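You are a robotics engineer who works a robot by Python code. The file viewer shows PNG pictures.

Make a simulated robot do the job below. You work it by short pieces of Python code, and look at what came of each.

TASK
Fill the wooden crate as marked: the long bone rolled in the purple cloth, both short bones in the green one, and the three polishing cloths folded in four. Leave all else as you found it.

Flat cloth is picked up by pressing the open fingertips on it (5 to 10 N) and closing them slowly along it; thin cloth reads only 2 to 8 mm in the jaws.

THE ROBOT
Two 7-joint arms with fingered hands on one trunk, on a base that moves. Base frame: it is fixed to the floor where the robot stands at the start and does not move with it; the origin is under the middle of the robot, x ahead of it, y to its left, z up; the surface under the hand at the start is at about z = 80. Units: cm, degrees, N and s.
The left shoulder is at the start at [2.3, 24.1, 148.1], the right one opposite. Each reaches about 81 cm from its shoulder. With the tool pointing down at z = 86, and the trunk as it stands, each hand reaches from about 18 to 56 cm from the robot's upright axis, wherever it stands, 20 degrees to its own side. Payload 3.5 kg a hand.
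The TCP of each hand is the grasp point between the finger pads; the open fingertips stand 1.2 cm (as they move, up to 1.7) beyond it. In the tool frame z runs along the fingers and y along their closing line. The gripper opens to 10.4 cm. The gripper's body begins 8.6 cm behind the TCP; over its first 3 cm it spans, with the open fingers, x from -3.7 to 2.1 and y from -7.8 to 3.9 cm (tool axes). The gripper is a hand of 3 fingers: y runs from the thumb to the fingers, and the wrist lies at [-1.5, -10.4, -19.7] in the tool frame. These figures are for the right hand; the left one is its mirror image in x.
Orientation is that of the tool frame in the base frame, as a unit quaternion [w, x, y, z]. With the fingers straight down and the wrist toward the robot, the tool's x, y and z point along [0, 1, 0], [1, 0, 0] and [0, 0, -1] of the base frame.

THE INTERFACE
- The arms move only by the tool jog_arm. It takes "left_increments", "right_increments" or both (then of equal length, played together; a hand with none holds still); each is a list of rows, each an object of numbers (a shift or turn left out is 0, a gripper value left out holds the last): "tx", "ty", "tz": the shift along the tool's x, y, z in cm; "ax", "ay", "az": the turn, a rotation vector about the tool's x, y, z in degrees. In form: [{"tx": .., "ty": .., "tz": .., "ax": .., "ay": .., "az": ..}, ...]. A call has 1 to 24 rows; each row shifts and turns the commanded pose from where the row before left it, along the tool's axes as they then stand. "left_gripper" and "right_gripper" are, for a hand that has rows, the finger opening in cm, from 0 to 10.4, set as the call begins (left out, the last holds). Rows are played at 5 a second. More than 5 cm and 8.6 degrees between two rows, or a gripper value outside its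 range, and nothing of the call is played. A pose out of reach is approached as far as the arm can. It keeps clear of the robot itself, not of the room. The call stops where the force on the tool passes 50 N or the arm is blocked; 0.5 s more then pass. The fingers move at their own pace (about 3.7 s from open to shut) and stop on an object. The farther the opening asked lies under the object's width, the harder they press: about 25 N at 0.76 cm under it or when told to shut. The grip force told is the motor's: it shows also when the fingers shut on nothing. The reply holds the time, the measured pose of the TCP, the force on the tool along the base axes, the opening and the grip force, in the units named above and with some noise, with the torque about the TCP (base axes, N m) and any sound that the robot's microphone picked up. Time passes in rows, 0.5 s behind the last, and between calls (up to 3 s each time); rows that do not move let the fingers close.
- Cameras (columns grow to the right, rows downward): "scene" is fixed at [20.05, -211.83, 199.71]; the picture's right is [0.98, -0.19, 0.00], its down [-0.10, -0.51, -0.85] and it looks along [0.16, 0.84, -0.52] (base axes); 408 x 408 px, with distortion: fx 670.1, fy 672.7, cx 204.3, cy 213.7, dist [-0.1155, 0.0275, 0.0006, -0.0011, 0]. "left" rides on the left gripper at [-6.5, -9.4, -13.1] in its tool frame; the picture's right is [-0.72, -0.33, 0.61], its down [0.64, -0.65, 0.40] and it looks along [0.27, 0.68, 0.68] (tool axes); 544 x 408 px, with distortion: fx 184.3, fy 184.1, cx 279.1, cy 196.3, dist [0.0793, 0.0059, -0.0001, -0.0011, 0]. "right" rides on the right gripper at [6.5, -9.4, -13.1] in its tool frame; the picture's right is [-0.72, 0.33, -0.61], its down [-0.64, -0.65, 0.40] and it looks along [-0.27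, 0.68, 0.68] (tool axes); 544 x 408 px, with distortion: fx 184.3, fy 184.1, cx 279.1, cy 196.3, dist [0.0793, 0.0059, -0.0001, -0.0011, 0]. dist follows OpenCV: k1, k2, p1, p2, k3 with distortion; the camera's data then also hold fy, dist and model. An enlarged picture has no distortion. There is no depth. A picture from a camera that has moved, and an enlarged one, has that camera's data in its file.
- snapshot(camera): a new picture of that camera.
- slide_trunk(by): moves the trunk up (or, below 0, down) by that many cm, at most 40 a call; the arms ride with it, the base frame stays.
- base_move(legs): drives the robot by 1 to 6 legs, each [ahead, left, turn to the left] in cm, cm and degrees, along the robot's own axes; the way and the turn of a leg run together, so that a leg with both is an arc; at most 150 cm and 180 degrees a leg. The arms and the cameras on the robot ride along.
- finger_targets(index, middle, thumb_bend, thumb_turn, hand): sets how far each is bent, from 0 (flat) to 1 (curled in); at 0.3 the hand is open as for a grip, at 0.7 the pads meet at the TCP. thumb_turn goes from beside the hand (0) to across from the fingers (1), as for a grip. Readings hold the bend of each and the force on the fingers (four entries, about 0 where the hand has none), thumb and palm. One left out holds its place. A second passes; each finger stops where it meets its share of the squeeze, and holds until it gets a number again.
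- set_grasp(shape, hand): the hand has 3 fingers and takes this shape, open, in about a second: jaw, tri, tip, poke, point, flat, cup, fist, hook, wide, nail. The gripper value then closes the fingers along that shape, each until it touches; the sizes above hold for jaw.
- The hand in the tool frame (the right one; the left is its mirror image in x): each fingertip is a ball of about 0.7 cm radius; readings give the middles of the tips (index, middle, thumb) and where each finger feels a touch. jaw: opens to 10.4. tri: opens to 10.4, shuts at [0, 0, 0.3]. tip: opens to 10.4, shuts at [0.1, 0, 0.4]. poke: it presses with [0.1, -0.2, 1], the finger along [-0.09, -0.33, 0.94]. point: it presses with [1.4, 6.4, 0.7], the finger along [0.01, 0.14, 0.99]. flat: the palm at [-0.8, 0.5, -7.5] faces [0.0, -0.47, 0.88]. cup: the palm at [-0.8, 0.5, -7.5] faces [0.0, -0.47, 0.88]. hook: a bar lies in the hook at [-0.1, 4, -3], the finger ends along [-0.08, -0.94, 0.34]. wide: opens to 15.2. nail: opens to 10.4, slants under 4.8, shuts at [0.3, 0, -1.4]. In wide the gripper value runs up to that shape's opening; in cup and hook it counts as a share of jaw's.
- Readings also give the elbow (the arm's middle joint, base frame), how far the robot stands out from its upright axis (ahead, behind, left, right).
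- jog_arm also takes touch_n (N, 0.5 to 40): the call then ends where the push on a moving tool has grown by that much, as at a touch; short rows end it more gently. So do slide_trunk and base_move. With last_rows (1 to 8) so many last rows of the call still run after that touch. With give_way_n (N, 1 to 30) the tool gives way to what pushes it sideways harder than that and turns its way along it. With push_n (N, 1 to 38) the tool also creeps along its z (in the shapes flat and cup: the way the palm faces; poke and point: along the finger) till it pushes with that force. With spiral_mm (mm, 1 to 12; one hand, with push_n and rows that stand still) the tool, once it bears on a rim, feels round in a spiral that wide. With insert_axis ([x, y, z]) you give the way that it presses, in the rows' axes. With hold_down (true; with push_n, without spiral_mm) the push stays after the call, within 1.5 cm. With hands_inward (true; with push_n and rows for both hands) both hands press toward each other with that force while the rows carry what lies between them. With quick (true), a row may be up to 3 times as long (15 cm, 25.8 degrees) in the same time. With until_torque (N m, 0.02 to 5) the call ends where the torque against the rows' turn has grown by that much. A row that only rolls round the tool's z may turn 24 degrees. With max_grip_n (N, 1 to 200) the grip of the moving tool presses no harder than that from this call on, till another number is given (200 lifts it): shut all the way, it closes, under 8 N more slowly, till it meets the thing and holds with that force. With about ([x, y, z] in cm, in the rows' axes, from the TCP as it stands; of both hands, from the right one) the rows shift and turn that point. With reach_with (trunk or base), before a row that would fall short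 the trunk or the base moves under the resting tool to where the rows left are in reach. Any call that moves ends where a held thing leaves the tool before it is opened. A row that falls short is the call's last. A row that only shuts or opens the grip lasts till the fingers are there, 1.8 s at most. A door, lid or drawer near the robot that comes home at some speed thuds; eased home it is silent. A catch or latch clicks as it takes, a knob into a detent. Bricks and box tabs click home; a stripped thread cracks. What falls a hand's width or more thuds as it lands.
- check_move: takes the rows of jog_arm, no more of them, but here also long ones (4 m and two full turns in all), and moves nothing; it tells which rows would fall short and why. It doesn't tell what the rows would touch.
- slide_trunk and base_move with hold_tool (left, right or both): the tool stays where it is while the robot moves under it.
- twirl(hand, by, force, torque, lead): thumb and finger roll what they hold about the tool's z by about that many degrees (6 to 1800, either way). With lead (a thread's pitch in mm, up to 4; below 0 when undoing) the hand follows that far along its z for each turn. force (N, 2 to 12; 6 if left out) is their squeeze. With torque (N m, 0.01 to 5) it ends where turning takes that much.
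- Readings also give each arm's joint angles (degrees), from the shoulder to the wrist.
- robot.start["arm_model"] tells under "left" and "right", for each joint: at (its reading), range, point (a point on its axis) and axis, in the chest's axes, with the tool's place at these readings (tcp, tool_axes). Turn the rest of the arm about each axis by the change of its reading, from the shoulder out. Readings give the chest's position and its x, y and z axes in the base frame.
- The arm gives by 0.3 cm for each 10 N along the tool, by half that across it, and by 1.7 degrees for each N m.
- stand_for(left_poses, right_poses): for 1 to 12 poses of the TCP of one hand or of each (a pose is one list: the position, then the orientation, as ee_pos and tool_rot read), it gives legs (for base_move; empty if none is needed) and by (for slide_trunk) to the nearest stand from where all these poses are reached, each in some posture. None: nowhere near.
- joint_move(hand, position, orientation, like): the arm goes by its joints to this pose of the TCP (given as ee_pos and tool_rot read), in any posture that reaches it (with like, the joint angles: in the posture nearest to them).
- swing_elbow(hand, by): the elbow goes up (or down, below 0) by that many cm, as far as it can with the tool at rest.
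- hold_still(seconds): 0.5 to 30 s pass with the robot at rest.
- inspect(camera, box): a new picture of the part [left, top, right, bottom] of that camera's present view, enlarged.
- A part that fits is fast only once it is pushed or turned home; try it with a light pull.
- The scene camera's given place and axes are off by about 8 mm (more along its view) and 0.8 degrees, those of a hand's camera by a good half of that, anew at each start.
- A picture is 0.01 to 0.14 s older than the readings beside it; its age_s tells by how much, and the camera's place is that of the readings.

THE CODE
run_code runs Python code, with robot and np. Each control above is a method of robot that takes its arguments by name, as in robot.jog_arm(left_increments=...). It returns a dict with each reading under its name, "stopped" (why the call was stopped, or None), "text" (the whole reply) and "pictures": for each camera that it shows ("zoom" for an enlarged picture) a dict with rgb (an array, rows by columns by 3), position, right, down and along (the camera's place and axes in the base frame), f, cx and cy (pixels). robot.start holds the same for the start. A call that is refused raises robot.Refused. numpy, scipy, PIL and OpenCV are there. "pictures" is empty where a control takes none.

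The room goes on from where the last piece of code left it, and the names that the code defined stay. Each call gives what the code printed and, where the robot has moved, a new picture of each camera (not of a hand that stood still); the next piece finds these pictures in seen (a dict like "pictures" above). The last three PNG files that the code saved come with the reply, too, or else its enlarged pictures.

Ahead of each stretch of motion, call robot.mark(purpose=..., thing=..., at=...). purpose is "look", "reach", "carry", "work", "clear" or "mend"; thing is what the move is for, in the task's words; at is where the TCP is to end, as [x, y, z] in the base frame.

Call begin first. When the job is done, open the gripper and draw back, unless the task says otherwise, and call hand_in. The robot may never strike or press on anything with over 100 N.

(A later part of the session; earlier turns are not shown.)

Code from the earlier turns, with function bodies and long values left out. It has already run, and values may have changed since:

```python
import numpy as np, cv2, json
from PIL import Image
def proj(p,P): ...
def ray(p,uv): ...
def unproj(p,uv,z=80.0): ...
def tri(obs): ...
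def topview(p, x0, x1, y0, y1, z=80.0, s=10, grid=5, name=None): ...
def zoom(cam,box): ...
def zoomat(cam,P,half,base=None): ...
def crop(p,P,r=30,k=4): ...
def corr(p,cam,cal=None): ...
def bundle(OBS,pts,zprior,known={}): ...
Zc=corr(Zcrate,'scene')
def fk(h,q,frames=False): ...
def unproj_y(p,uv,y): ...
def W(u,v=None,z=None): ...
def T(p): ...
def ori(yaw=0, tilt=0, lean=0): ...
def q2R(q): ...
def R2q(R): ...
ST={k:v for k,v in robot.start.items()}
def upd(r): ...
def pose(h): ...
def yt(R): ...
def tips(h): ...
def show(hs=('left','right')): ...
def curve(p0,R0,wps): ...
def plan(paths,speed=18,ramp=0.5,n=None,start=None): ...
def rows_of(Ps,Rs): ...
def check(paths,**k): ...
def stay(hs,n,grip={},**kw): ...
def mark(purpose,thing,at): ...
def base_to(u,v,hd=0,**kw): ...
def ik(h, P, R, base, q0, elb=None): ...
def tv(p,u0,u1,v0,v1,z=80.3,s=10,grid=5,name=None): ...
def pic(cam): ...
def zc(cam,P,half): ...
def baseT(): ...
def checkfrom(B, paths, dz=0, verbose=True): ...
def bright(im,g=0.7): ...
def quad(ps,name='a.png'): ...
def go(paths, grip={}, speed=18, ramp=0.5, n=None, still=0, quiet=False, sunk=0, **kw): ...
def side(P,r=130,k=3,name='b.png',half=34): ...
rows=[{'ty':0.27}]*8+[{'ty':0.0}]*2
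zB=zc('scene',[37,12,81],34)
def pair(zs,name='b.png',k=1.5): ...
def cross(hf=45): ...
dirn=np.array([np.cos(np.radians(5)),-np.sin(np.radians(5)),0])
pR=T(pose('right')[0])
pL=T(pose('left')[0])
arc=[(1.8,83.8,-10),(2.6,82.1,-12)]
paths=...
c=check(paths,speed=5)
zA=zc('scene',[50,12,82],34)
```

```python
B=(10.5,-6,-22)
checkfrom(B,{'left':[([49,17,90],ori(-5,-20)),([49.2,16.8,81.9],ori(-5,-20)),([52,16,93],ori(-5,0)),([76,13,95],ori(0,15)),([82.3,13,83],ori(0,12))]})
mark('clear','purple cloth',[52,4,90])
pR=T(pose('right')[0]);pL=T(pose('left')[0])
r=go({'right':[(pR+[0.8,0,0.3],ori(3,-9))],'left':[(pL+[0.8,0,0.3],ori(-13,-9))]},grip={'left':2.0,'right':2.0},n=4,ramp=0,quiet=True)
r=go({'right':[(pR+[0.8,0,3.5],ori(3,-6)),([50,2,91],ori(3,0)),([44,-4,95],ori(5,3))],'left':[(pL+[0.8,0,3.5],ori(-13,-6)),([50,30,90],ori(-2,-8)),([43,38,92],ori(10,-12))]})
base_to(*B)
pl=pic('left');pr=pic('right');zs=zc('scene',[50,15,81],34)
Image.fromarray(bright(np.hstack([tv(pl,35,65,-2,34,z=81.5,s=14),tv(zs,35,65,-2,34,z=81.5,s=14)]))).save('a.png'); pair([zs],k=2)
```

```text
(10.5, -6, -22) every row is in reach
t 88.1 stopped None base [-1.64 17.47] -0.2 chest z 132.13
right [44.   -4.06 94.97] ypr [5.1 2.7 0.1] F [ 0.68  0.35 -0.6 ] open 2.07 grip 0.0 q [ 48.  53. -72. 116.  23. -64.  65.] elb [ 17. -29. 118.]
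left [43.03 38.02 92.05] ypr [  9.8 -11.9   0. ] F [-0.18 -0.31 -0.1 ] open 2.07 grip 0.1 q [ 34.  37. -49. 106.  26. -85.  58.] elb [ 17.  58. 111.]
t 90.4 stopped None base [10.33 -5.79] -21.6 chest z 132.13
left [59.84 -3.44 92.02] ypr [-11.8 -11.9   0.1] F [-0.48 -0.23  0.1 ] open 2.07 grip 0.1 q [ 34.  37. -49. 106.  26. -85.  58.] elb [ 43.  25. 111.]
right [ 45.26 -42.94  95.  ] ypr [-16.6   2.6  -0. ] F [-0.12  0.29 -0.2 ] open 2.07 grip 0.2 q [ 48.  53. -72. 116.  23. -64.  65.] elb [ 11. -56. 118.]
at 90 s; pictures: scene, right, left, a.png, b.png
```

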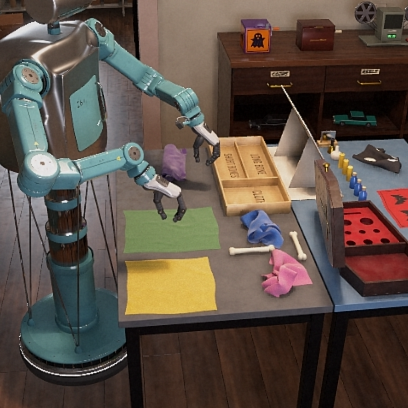

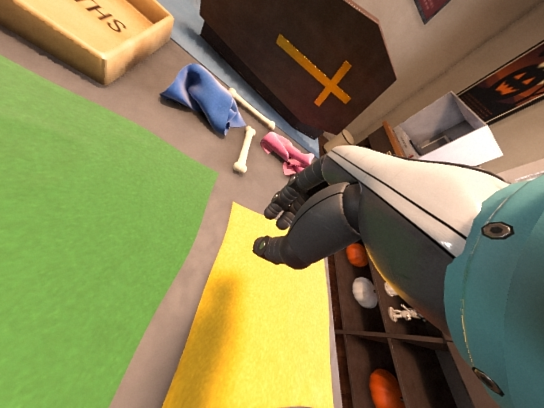

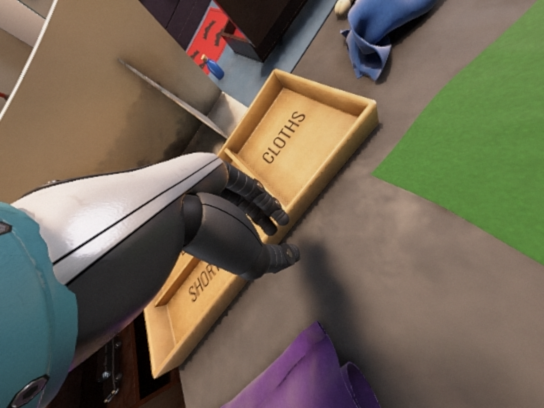

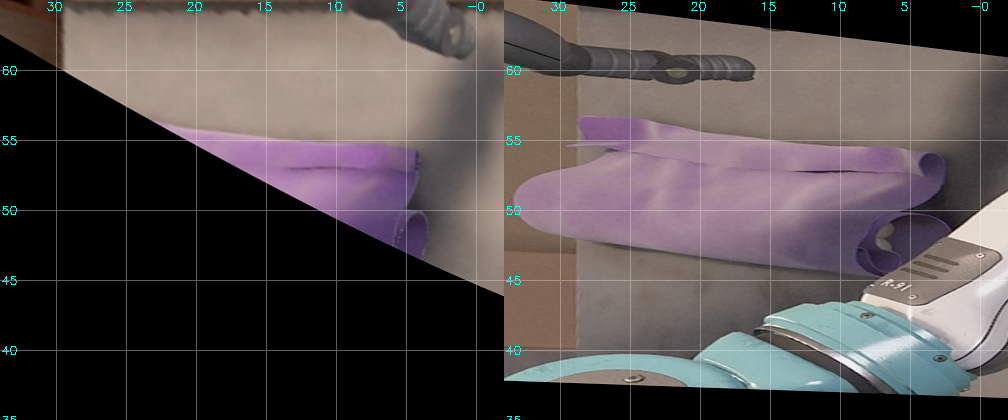

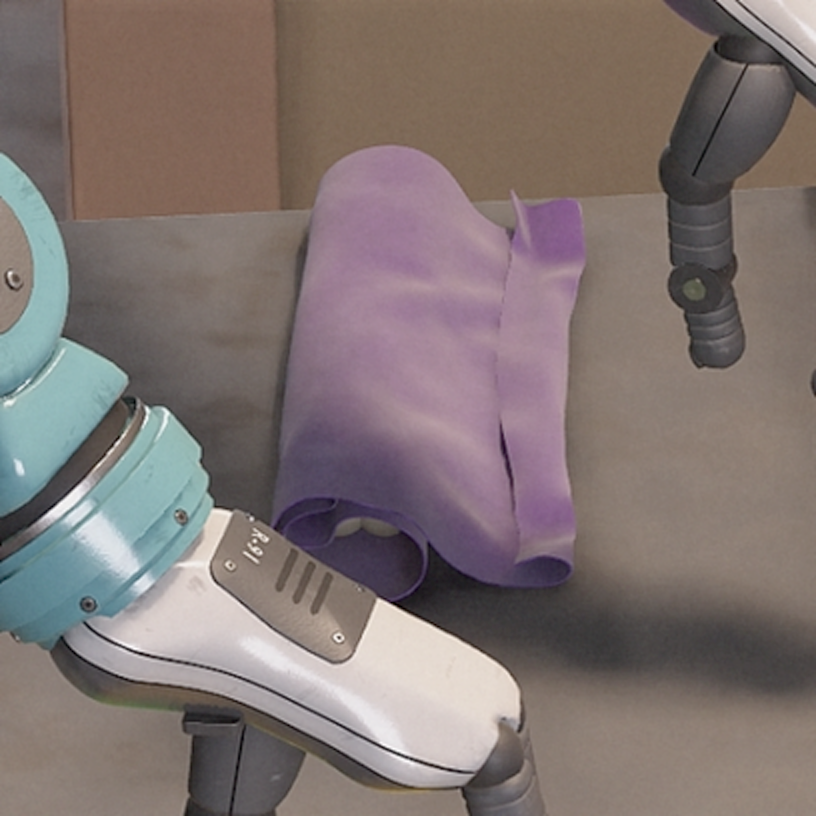

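```python
zl=zc('left',[75,-3,83],130)
zs=zc('scene',[76,5,82],50)
Image.fromarray(np.hstack([tv(pl,60,92,-25,35,z=84.55,s=14,grid=2)])).save('a.png')
Image.fromarray(np.hstack([tv(Zc,60,92,-25,35,z=84.55,s=14,grid=2)])).save('b.png')
Image.fromarray(cv2.resize(Zc['rgb'],None,fx=2.5,fy=2.5,interpolation=cv2.INTER_CUBIC)).save('c.png')
```

```text
at 90 s; pictures: a.png, b.png, c.png
```

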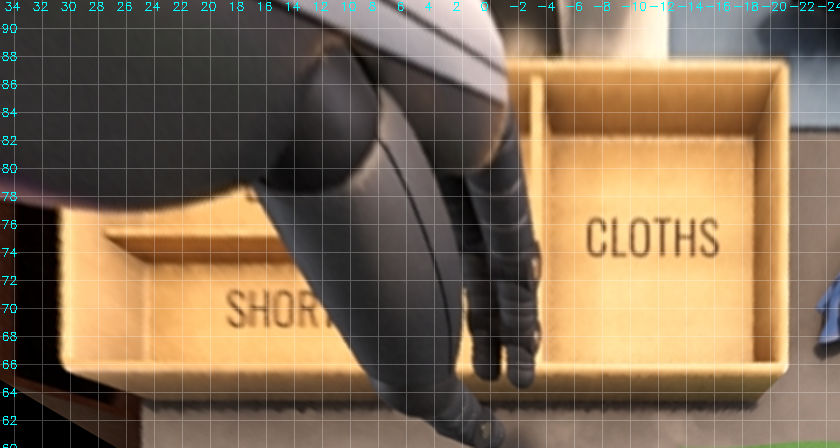

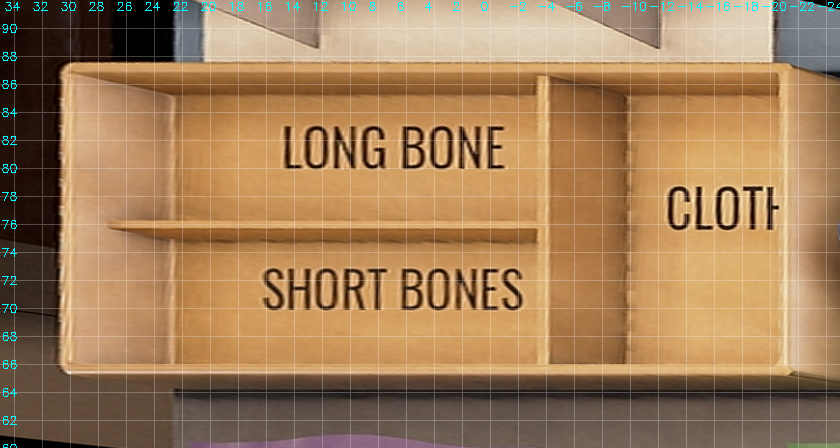

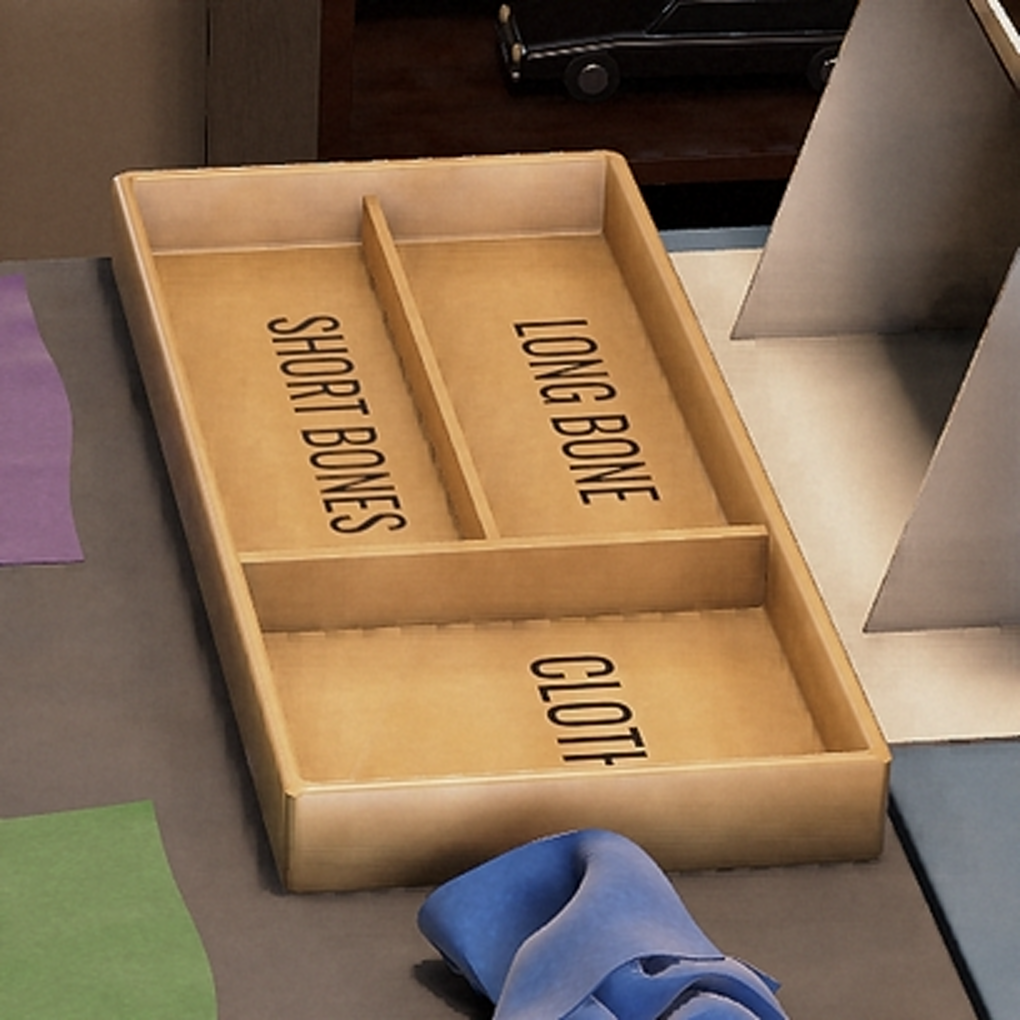

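```python
mark('reach','long bone rolled in the purple cloth',[48.8,16.7,81.9])
r=go({'left':[([53,13,91],ori(-6,-17)),([49.6,16.6,86.5],ori(-5,-20)),([48.7,16.7,83.6],ori(-5,-20))]},grip={'left':4.9},quiet=True)
r=go({'left':[([48.45,16.7,82.45],ori(-5,-20))]},n=3,ramp=0,touch_n=5)
zA=zc('scene',[50,15,82],34); l1=zc('left',[49,14,82],90)
print(tips('left'))
pair([zA,l1])
```

```text
t 94.0 stopped None base [10.35 -5.83] -21.6 chest z 132.19
left [48.45 16.69 82.52] ypr [ -5.  -20.3  -0.4] F [-0.1  -0.01  1.3 ] open 4.85 grip 0.0 q [ -1.  68. -43. 116.  28. -56.  71.] elb [ 34.  40. 119.]
[[51.24 15.8  81.1 ]
 [51.35 17.55 81.02]
 [45.24 16.99 83.37]]
at 94 s; pictures: scene, left, b.png
```

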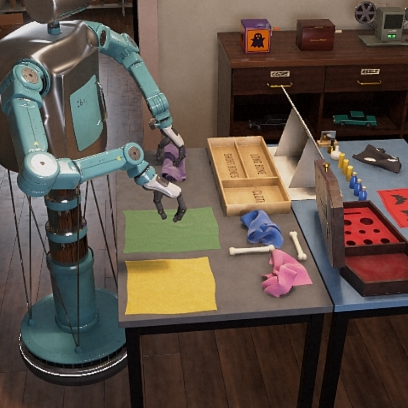

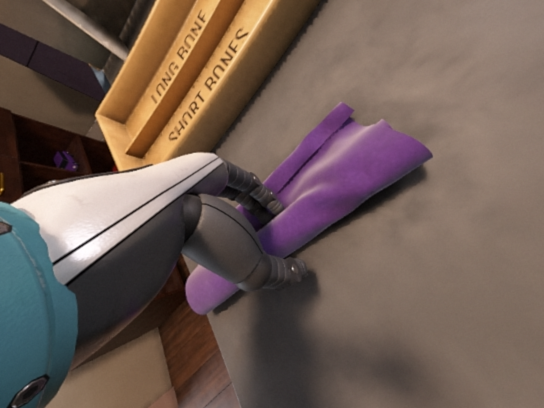

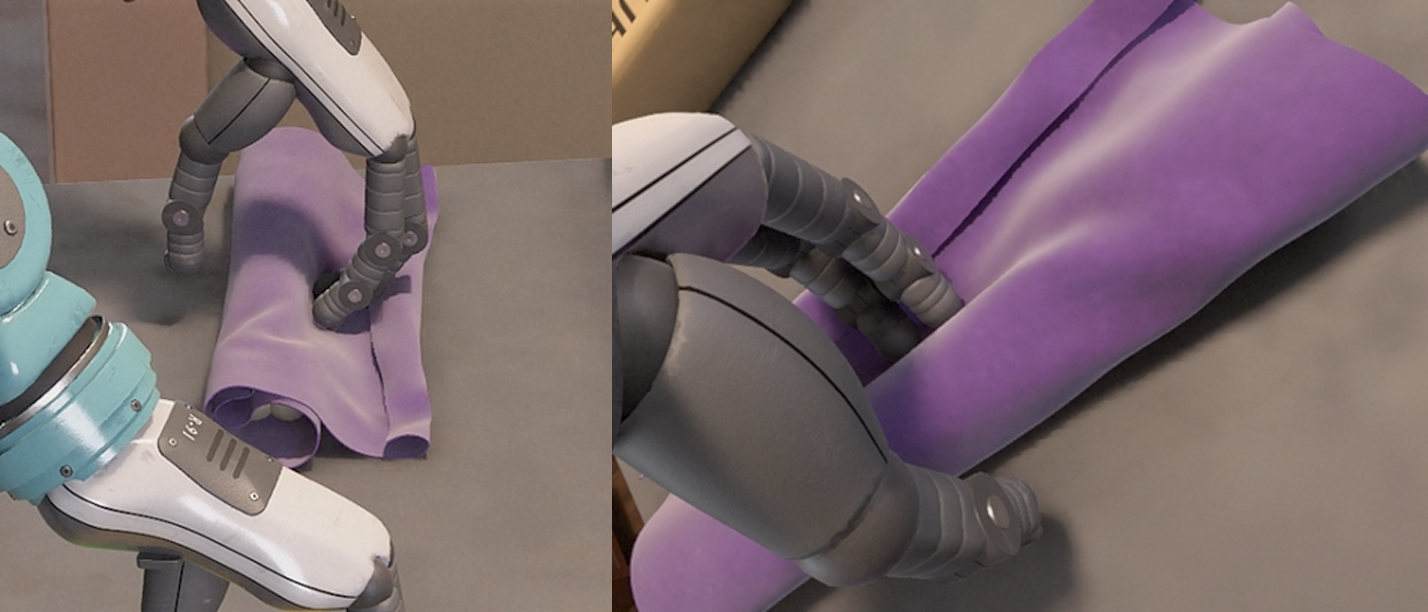

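```python
r=go({'left':[([48.85,16.65,82.0],ori(-5,-20))]},grip={'left':0},n=4,ramp=0,still=3,max_grip_n=15)
print(ST['left_fingertips'],tips('left'))
zA=zc('scene',[50,15,82],34)
if ST['left_opening']>1.5:
    mark('carry','long bone rolled in the purple cloth',[82,13.2,83])
    r=go({'left':[([48.3,16.7,84.5],ori(-4,-8)),([50,16.2,90],ori(-2,12)),([57,15,93],ori(0,24))]},speed=14)
    zB=zc('scene',[57,13,89],34); pair([zA,zB])
```

```text
t 95.9 stopped None base [10.35 -5.83] -21.6 chest z 132.19
left [48.84 16.63 82.06] ypr [ -4.8 -19.9   0.2] F [ 0.33 -0.38  1.  ] open 1.61 grip 12.9 q [ -0.  67. -43. 115.  27. -56.  70.] elb [ 34.  39. 118.]
[[-0.59, 1.39, 0.48], [1.13, 1.35, 0.5], [0.08, -2.39, 0.37]] [[49.93 15.95 81.13]
 [50.03 17.66 81.13]
 [46.48 16.91 82.52]]
t 99.5 stopped None base [10.35 -5.83] -21.6 chest z 132.12
left [57.   15.07 92.92] ypr [-0.3 23.9 -0.1] F [ 0.1   0.01 -1.  ] open 0.0 grip 14.8 q [-15.  67. -35. 129. -30. -67. 102.] elb [ 31.  41. 119.]
at 100 s; pictures: scene, left, b.png
```

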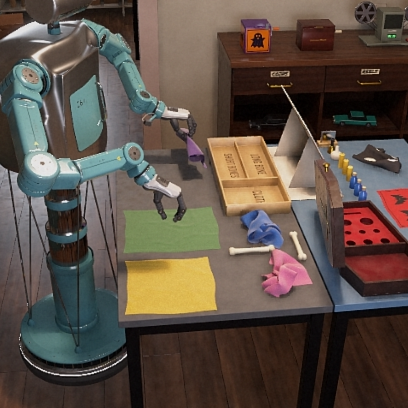

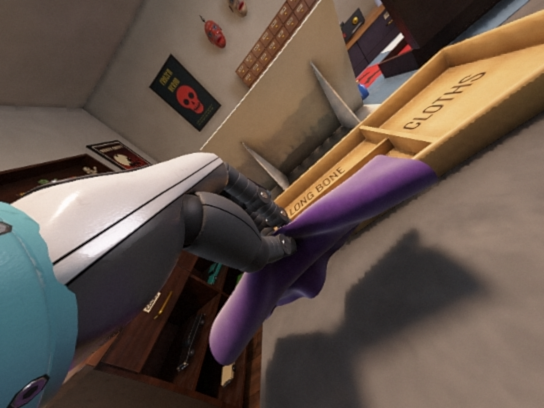

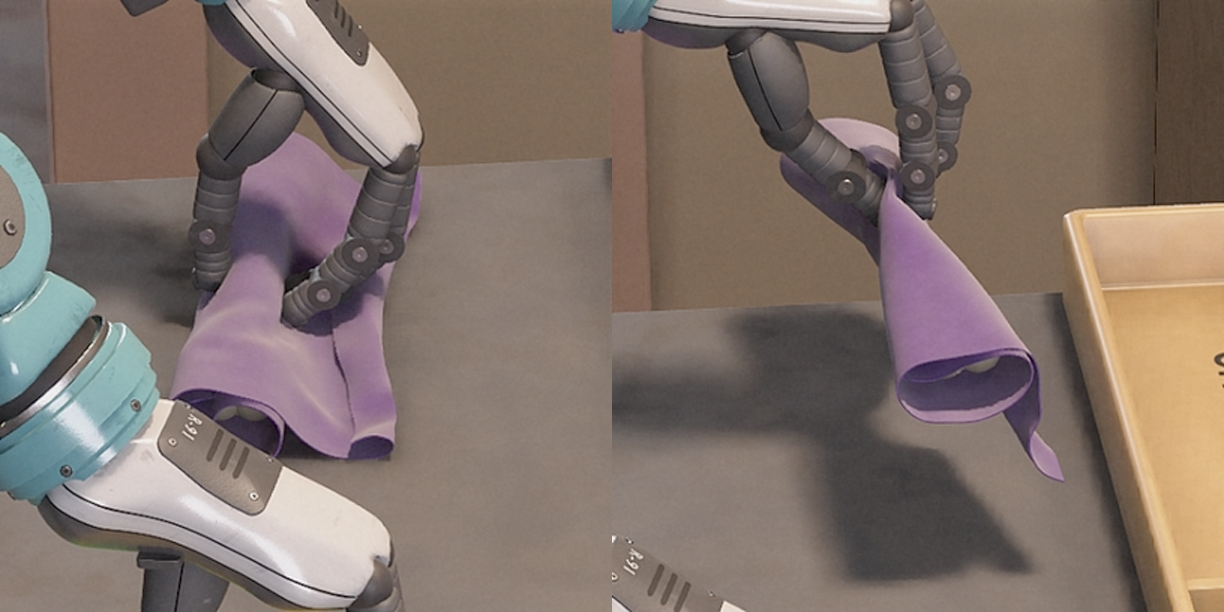

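```python
print(ST['left_fingertips'])
pl=pic('left'); pr=pic('right')
zl=zc('left',[57,13,90],150); zr=zc('right',[57,13,90],70); zs=zc('scene',[58,13,89],34)
print(proj(pr,W(57,13,90)))
Image.fromarray(bright(cv2.resize(zl['rgb'],None,fx=2,fy=2,interpolation=cv2.INTER_CUBIC),0.6)).save('a.png'); pair([zs],k=2.5)
```

```text
[[-0.86, 0.29, 0.47], [1.1, 0.27, 0.24], [0.0, -1.0, 0.37]]
[-104504.95  -63579.  ]
at 103 s; pictures: a.png, b.png
```

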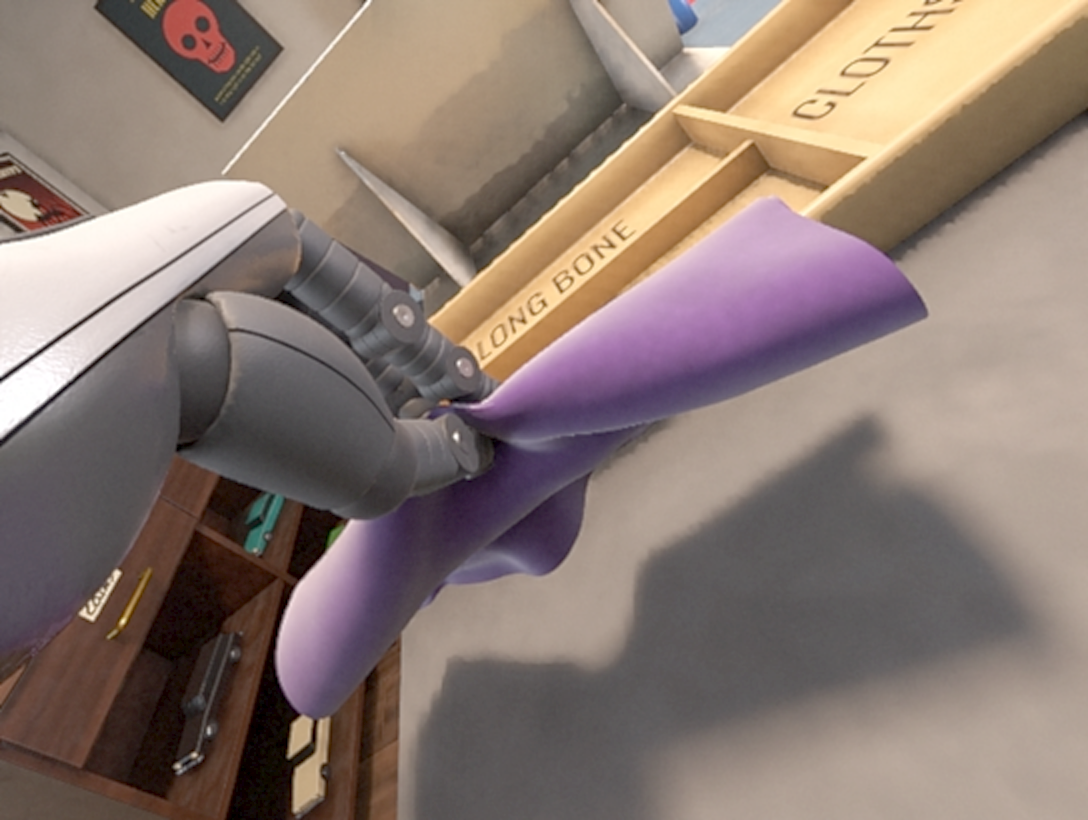

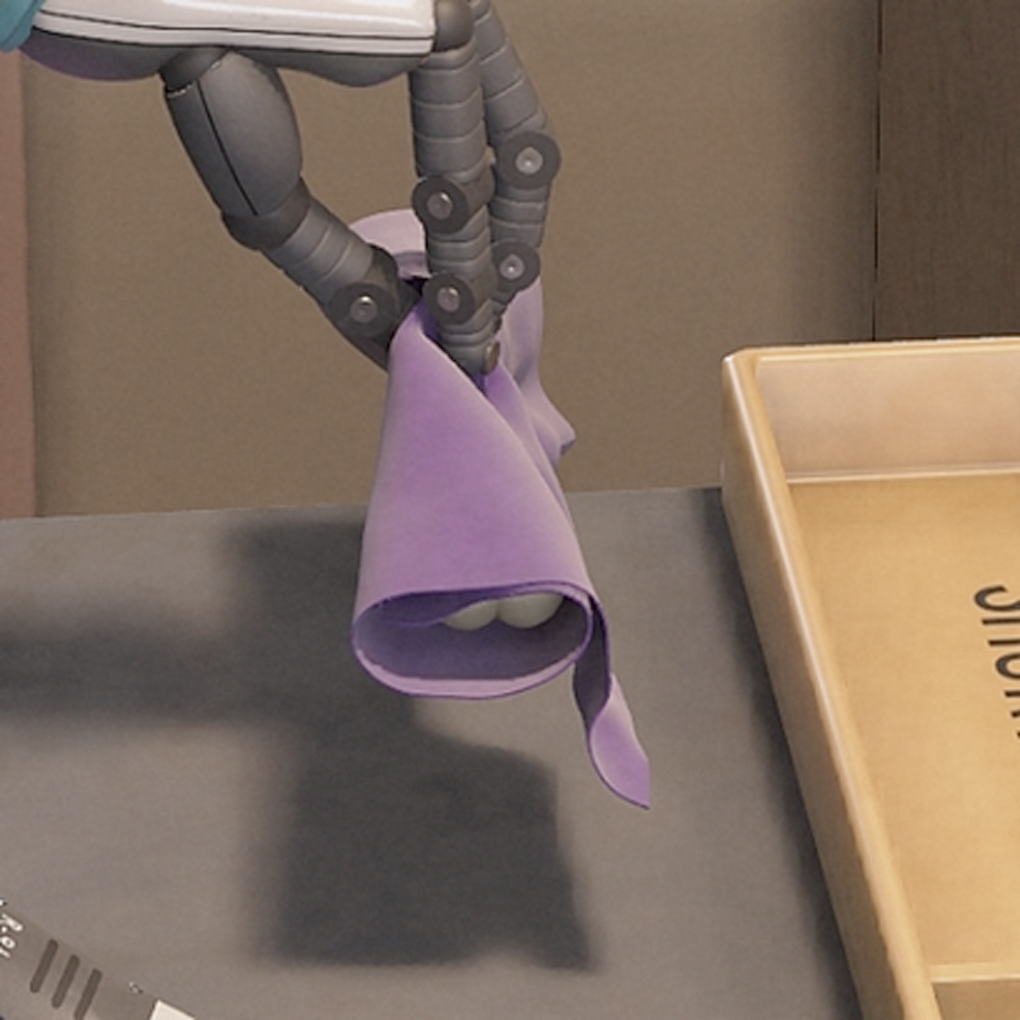

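```python
def tri_T(obs):
    X,e=tri(obs); return T(X),e
print(tri_T([(zs,(352/2.5,637/2.5)),(zl,(928/2,314/2))]))
print(tri_T([(zs,(500/2.5,584/2.5)),(zl,(790/2,208/2))]))
print(tri_T([(zs,(365/2.5,217/2.5)),(zl,(283/2,615/2))]))
def onv(p,uv,v):
    d=T(ray(p,uv));o=T(p['position']);return o+d*((v-o[1])/d[:,1])[:,None]
print(onv(zs,np.array([(352,637),(592,625),(470,697),(480,585),(647,805),(500,605)])/2.5,2.6))
print(onv(zs,np.array([(350,225),(400,210),(573,442),(541,300)])/2.5,27.5))
```

```text
(array([53.05,  4.38, 89.9 ]), [array([-1.9,  1.7]), array([-4.2, -2.1])])
(array([56.74,  4.1 , 91.41]), [array([ 0.5, -0.7]), array([0.7, 0.3])])
(array([55.37, 24.36, 91.94]), [array([ 0.4, -2.7]), array([2.2, 0.8])])
[[53.03  2.6  90.93]
 [58.76  2.6  90.93]
 [55.83  2.6  89.17]
 [56.09  2.6  92.14]
 [60.09  2.6  86.01]
 [56.56  2.6  91.58]]
[[55.24 27.5  90.11]
 [56.54 27.5  90.47]
 [61.04 27.5  83.59]
 [60.21 27.5  87.73]]
at 103 s; pictures: none, as the robot has not moved
```

```python
mark('carry','long bone rolled in the purple cloth',[82.2,12.3,84.8])
paths={'left':[([66,13.3,93.5],ori(3,24)),([72,12.4,90.2],ori(4,25)),([76.5,12.3,88.9],ori(4,26)),([79.8,12.3,88.2],ori(4,26)),([81.6,12.3,86.9],ori(4,26)),([82.3,12.3,85.2],ori(4,26))]}
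c=check(paths,speed=9)
if 'every row' in c['text']:
    r=go(paths,speed=9)
    zs=zc('scene',[80,12,83],36); zl=zc('left',[82,10,83],130); pair([zs,zl],k=1.7)
```

```text
19 rows: every row is in reach
left fingertips at the last pose, as now bent (base frame): [[83.0, 5.5, 84.9], [83.3, 7.6, 85.0], [82.2, 6.7, 84.5]]
t 106.8 stopped None base [10.35 -5.83] -21.6 chest z 132.1
left [82.3  12.4  85.31] ypr [ 4.  26.1  0. ] F [0.4  0.03 1.4 ] open 0.0 grip 15.3 q [ 30.  35. -39.  60. -25. -33.  86.] elb [ 42.  24. 110.]
at 107 s; pictures: scene, left, b.png
```

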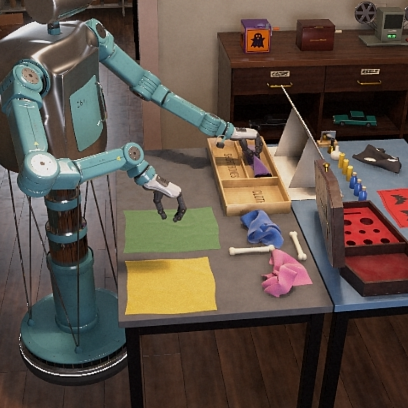

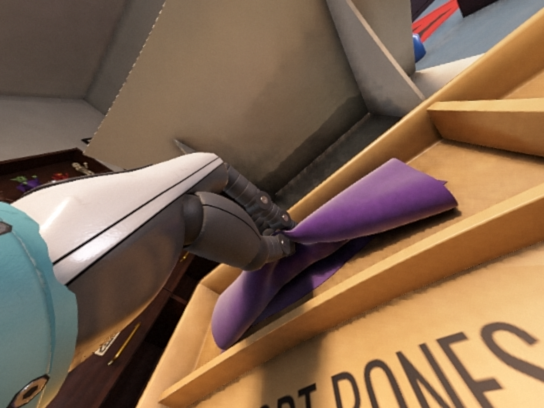

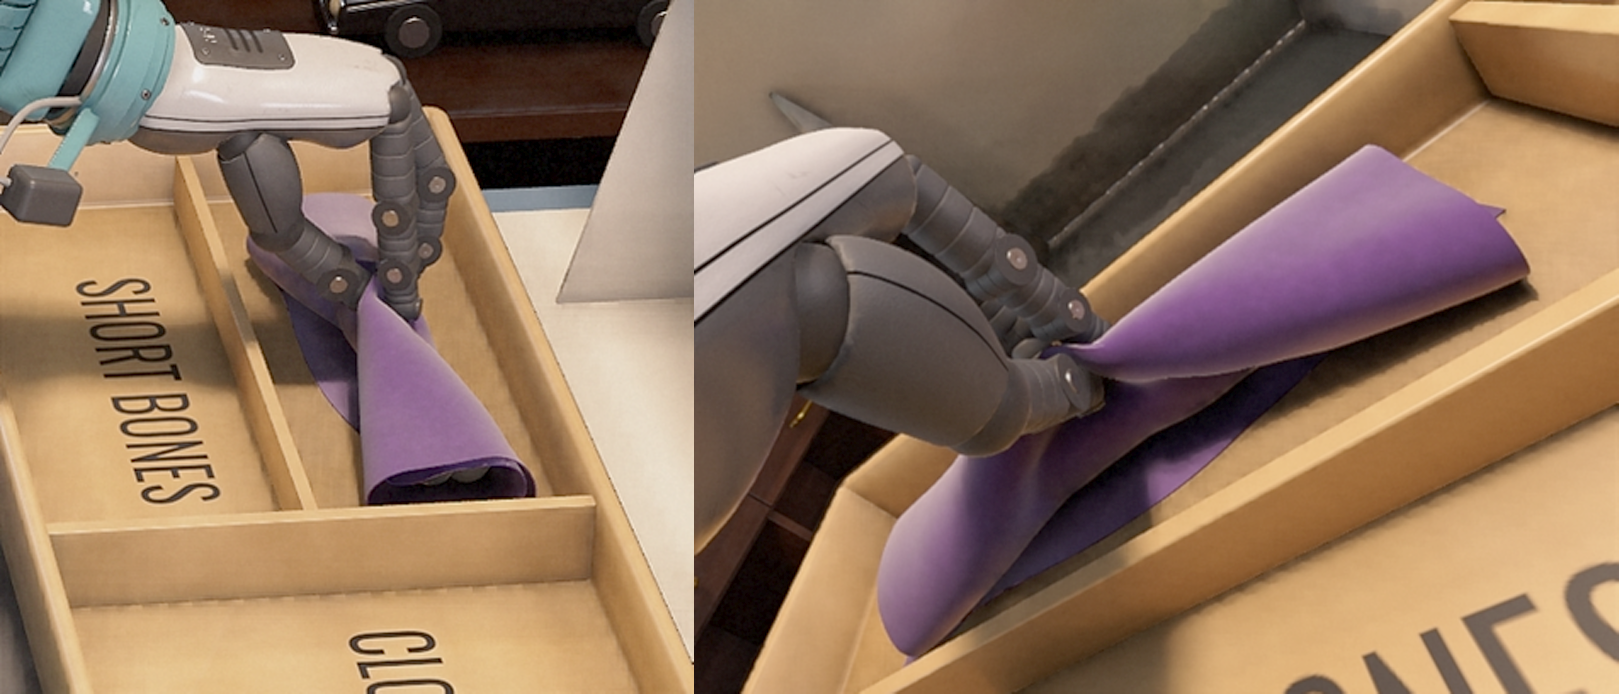

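```python
mark('clear','long bone rolled in the purple cloth',[58,10,98])
pL=T(pose('left')[0])
r=go({'left':[(pL+[0,0,0.4],None)]},grip={'left':2.6},n=5,ramp=0,quiet=True)
r=go({'left':[(pL+[-1,0,5],None),([70,11,95],ori(-5,18)),([60,4,97],ori(-20,8))]})
zs=zc('scene',[80,12,83],36); zl=zc('left',[82,10,83],90); pair([zs,zl],k=1.7)
```

```text
t 111.5 stopped None base [10.35 -5.83] -21.6 chest z 132.12
left [60.02  3.98 96.96] ypr [-20.2   8.2   0.3] F [-0.02  0.3   0.4 ] open 2.51 grip 0.1 q [ 20.  62. -44. 128.  14. -65.  64.] elb [ 39.  36. 117.]
at 111 s; pictures: scene, left, b.png
```

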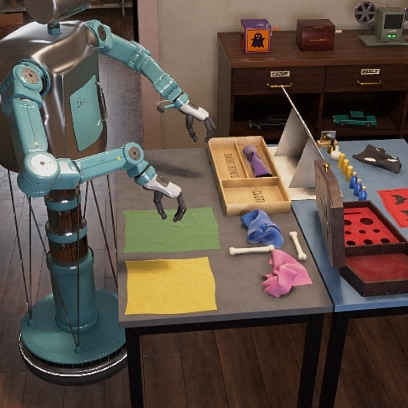

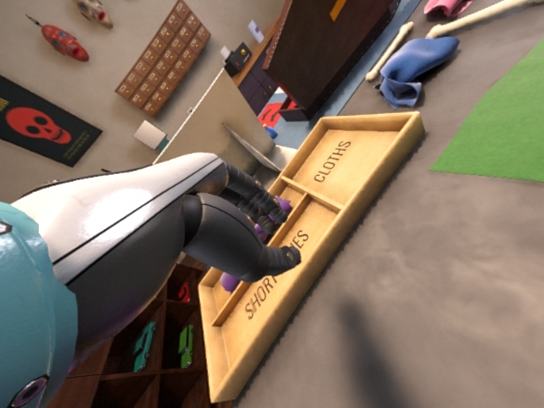

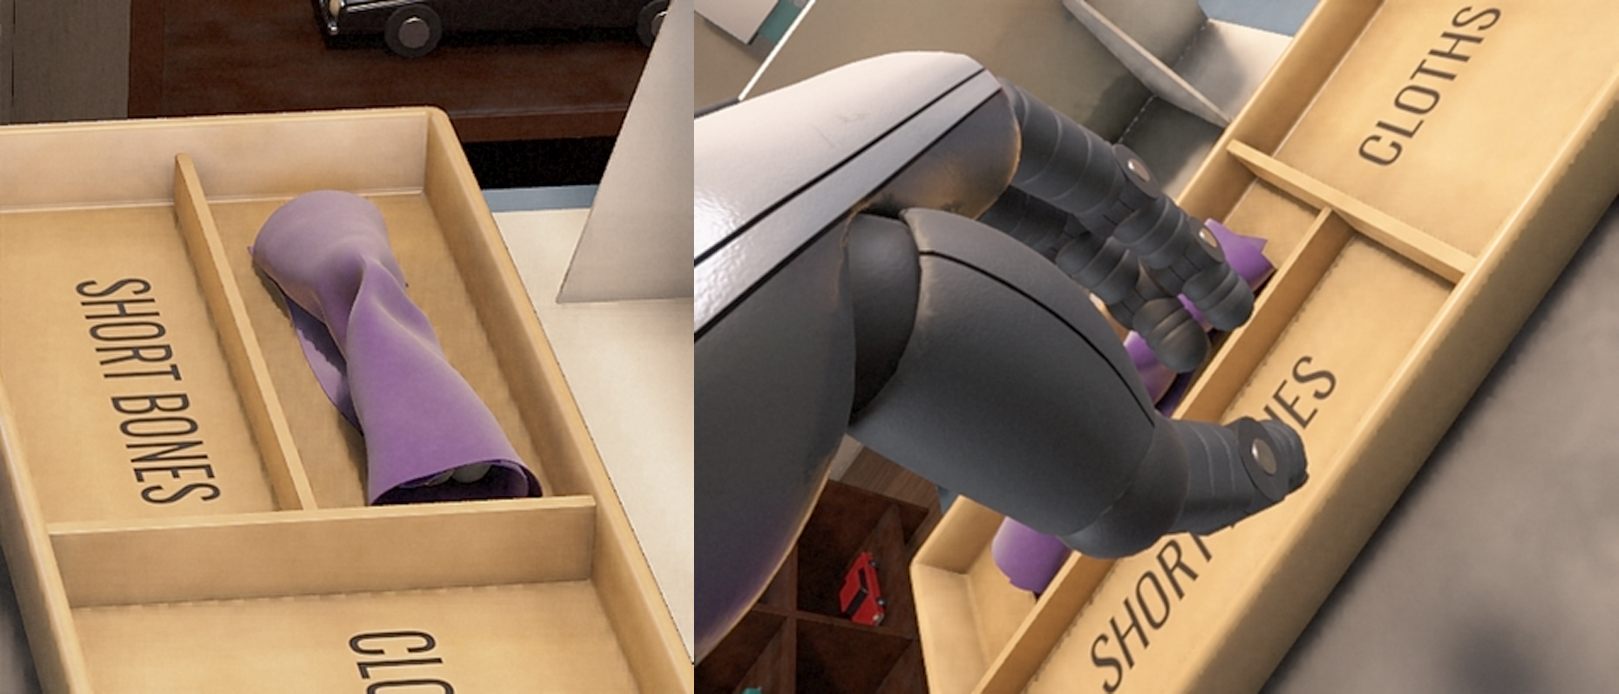

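```python
for B in ((10.5,-29,35),(10.5,-24,35),(10.5,-20,35),(9,-24,40),(10.5,-24,30),(11,-20,28),(8,-22,45)):
    checkfrom(B,{'right':[([66,-45,92],ori(60,0)),([69.8,-42.7,86],ori(90,0,-8)),([69.8,-42.7,81.3],ori(90,0,-8)),([66,-41,89],ori(70,0)),([52,-28,88],ori(10,-8)),([49.5,-28,81.4],ori(0,-8)),([49.5,-28,88],ori(0,-8)),
        ([70,-38,93],ori(0,10)),([85,-41.8,81.4],ori(0,15)),([70,-38,93],ori(0,10)),([47,-25.5,88],ori(0,-8)),([47,-25.5,81.4],ori(0,-8))]})
print(ori(90,0,-8)@[0,0,1],ori(90,0,8)@[0,0,1])
```

```text
(10.5, -29, 35) every row is in reach
(10.5, -24, 35) every row is in reach
(10.5, -20, 35) every row is in reach
(9, -24, 40) every row is in reach
(10.5, -24, 30) every row is in reach
(11, -20, 28) every row is in reach
(8, -22, 45) every row is in reach
[ 0.14 -0.01 -0.99] [-0.14  0.01 -0.99]
at 111 s; pictures: scene
```

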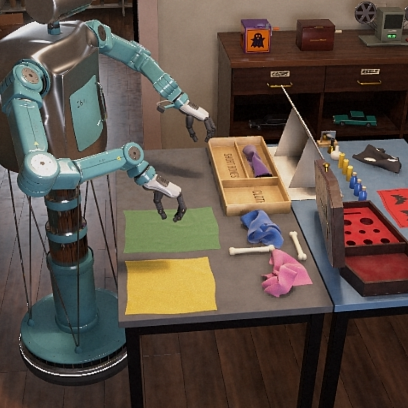

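```python
B=(10,-24,32)
t=checkfrom(B,{'right':[([66,-42,92],ori(70,0)),([70,-42.7,86],ori(90,0,0)),([70,-42.7,81.3],ori(90,0,0)),([66,-41,89],ori(70,0)),([52,-28,88],ori(10,-5)),([49.5,-28,81.4],ori(0,0)),([49.5,-28,88],ori(0,-0)),
        ([70,-38,93],ori(0,10)),([85,-41.8,81.4],ori(0,12)),([70,-38,93],ori(0,10)),([47,-25.5,88],ori(0,5)),([47,-25.5,81.4],ori(0,12))]})
mark('reach','short bones',[70.3,-42.7,81.2])
base_to(*B)
pr0=pic('right')
r=go({'right':[([68,-38,91],ori(75,0)),([69.8,-42.5,87.5],ori(90,0))]},grip={'right':3.6})
pr=pic('right'); zr=zc('right',[70,-42,81],120)
Image.fromarray(np.hstack([tv(zr,58,90,-55,-28,z=80.9,s=16),tv(pr0,58,90,-55,-28,z=80.9,s=16)])).save('a.png')
```

```text
(10, -24, 32) every row is in reach
t 114.4 stopped None base [ 10.43 -24.05] 31.9 chest z 132.12
left [31.37 21.69 96.95] ypr [33.6  8.2  0.3] F [-0.11  0.09  0.3 ] open 2.51 grip 0.1 q [ 20.  62. -44. 128.  14. -65.  64.] elb [ -7.  24. 117.]
right [ 60.37 -18.    95.03] ypr [37.   2.6 -0. ] F [-0.45  0.77 -0.6 ] open 2.07 grip 0.1 q [ 48.  53. -72. 116.  23. -64.  65.] elb [ 51. -54. 118.]
t 117.3 stopped None base [ 10.43 -24.07] 31.9 chest z 132.12
right [ 69.77 -42.47  87.48] ypr [89.9  0.1  0.1] F [-0.14  0.59 -0.2 ] open 3.61 grip 0.0 q [ 43.  68. -70.  63. 131. -51. -92.] elb [ 49. -60. 122.]
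at 117 s; pictures: scene, right, left, a.png
```

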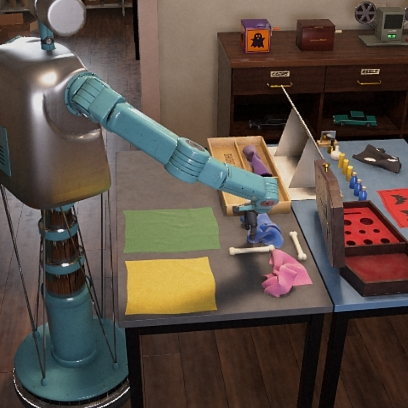

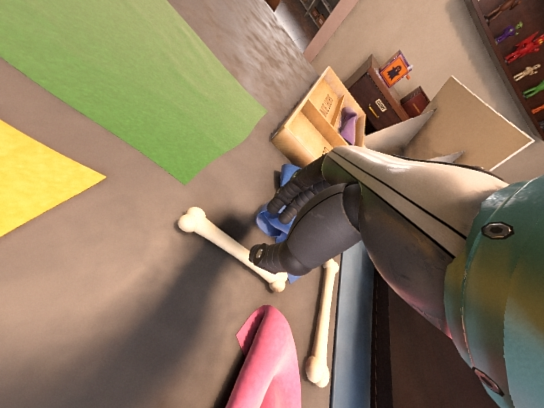

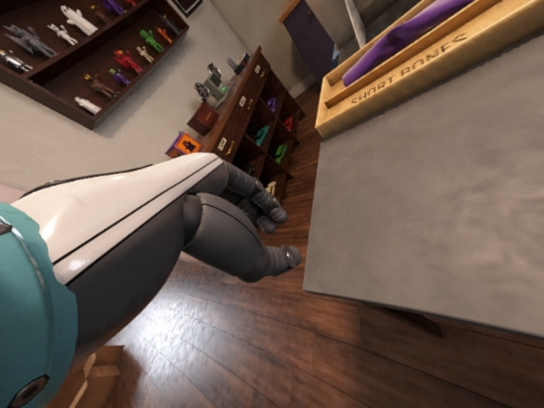

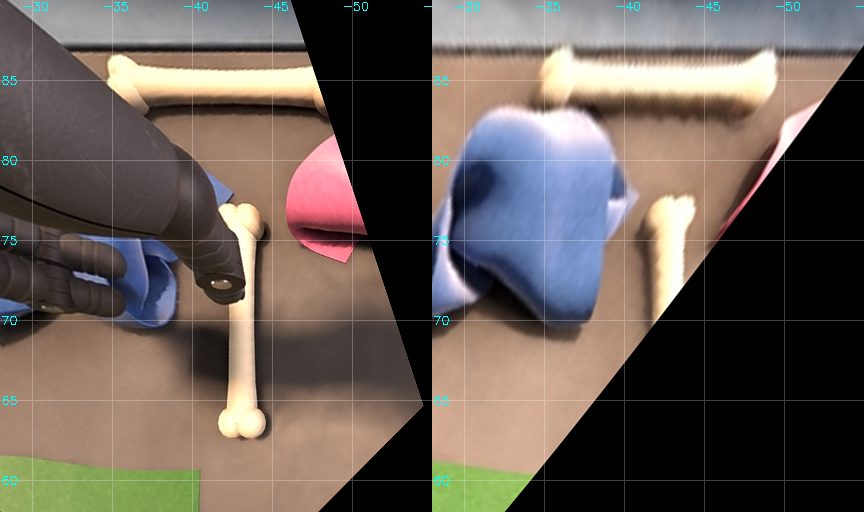

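```python
r=go({'right':[([69.9,-42.9,84],ori(90,0)),([69.9,-42.95,81.3],ori(90,0))]},speed=10,quiet=True)
r=stay(['right'],5,grip={'right':0},max_grip_n=12)
print(ST['right_fingertips'],ST['right_finger forces'])
if ST['right_opening']>0.9:
    mark('carry','short bones',[46.8,-25.3,81.4])
    r=go({'right':[([69.3,-42.9,85],ori(90,0)),([62,-37,89],ori(60,0)),([50,-27,87],ori(8,0)),([46.8,-25.3,83.3],ori(0,0))]})
    pr=pic('right'); zs=zc('scene',[47,-26,81],42)
    z_=pose('right')[0][2]-0.4
    Image.fromarray(np.hstack([tv(pr,28,66,-44,-10,z=80.2,s=11),tv(pr,28,66,-44,-10,z=z_,s=11),tv(zs,28,66,-44,-10,z=80.2,s=11)])).save('a.png')
```

```text
t 121.3 stopped None base [ 10.43 -24.07] 31.9 chest z 132.03
right [ 69.93 -42.98  81.26] ypr [90.3  0.  -0.3] F [ 0.06  0.61 -0.6 ] open 1.24 grip 11.9 q [  41.   57.  -70.   45.  136.  -53. -105.] elb [ 49. -56. 118.]
[[0.61, 1.15, 0.34], [-1.06, 1.19, 0.36], [0.13, -1.46, 0.27]] [6.4, 4.8, 0.0, 0.0, 11.0, 0.0]
t 125.8 stopped None base [ 10.43 -24.07] 31.9 chest z 132.13
right [ 46.89 -25.17  83.39] ypr [-0.1 -0.4  0.1] F [-0.03  0.5  -0.9 ] open 1.27 grip 12.1 q [ 19.  41. -73. 119.  -8. -94. 105.] elb [ 42. -54. 109.]
at 126 s; pictures: scene, right, a.png
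```

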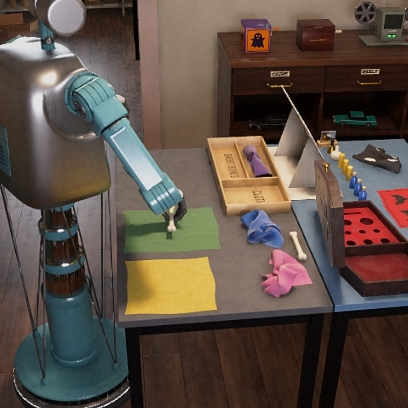

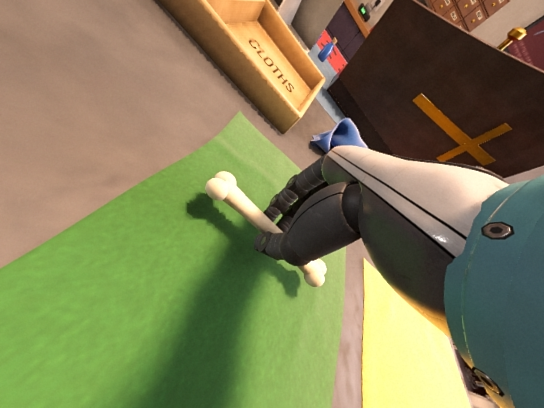

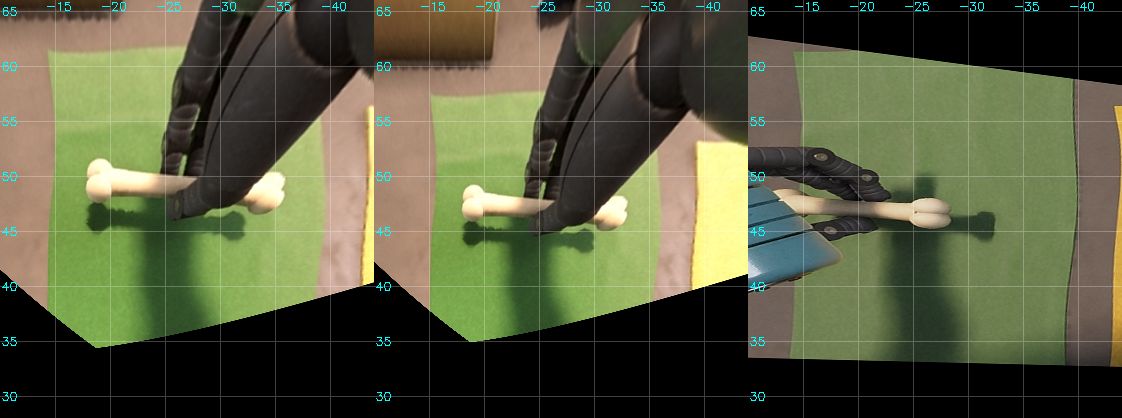

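```python
r=go({'right':[([46.8,-25.7,81.4],ori(3,0))]},speed=6,ramp=0.3,quiet=True)
mark('clear','short bones',[47,-26,85])
r=stay(['right'],2,grip={'right':3.1})
mark('reach','short bones',[85,-41.8,81.2])
r=go({'right':[([47.3,-26,85],ori(3,0)),([62,-34,93],ori(2,8)),([80,-41.3,91.5],ori(0,12)),([84.2,-41.8,86.5],ori(0,12))]})
pr=pic('right'); zs=zc('scene',[82,-42,82],34)
Image.fromarray(np.hstack([tv(pr,70,95,-55,-28,z=80.9,s=16),tv(zs,70,95,-55,-28,z=80.9,s=16)])).save('a.png'); pair([zs])
```

```text
t 128.5 stopped None base [ 10.44 -24.07] 31.9 chest z 132.13
right [ 46.87 -25.73  81.48] ypr [ 2.9 -0.   0. ] F [ 0.23  1.02 -0.4 ] open 2.92 grip 0.0 q [ 18.  42. -74. 116. -10. -88. 105.] elb [ 42. -54. 109.]
t 132.1 stopped None base [ 10.43 -24.07] 31.9 chest z 132.14
right [ 84.21 -41.77  86.65] ypr [ 0.5 12.1 -0.4] F [-0.15  0.69 -0.1 ] open 2.92 grip 0.0 q [ 39.  56. -61.  65.  14. -34.  78.] elb [ 49. -56. 118.]
at 132 s; pictures: scene, right, a.png, b.png
```

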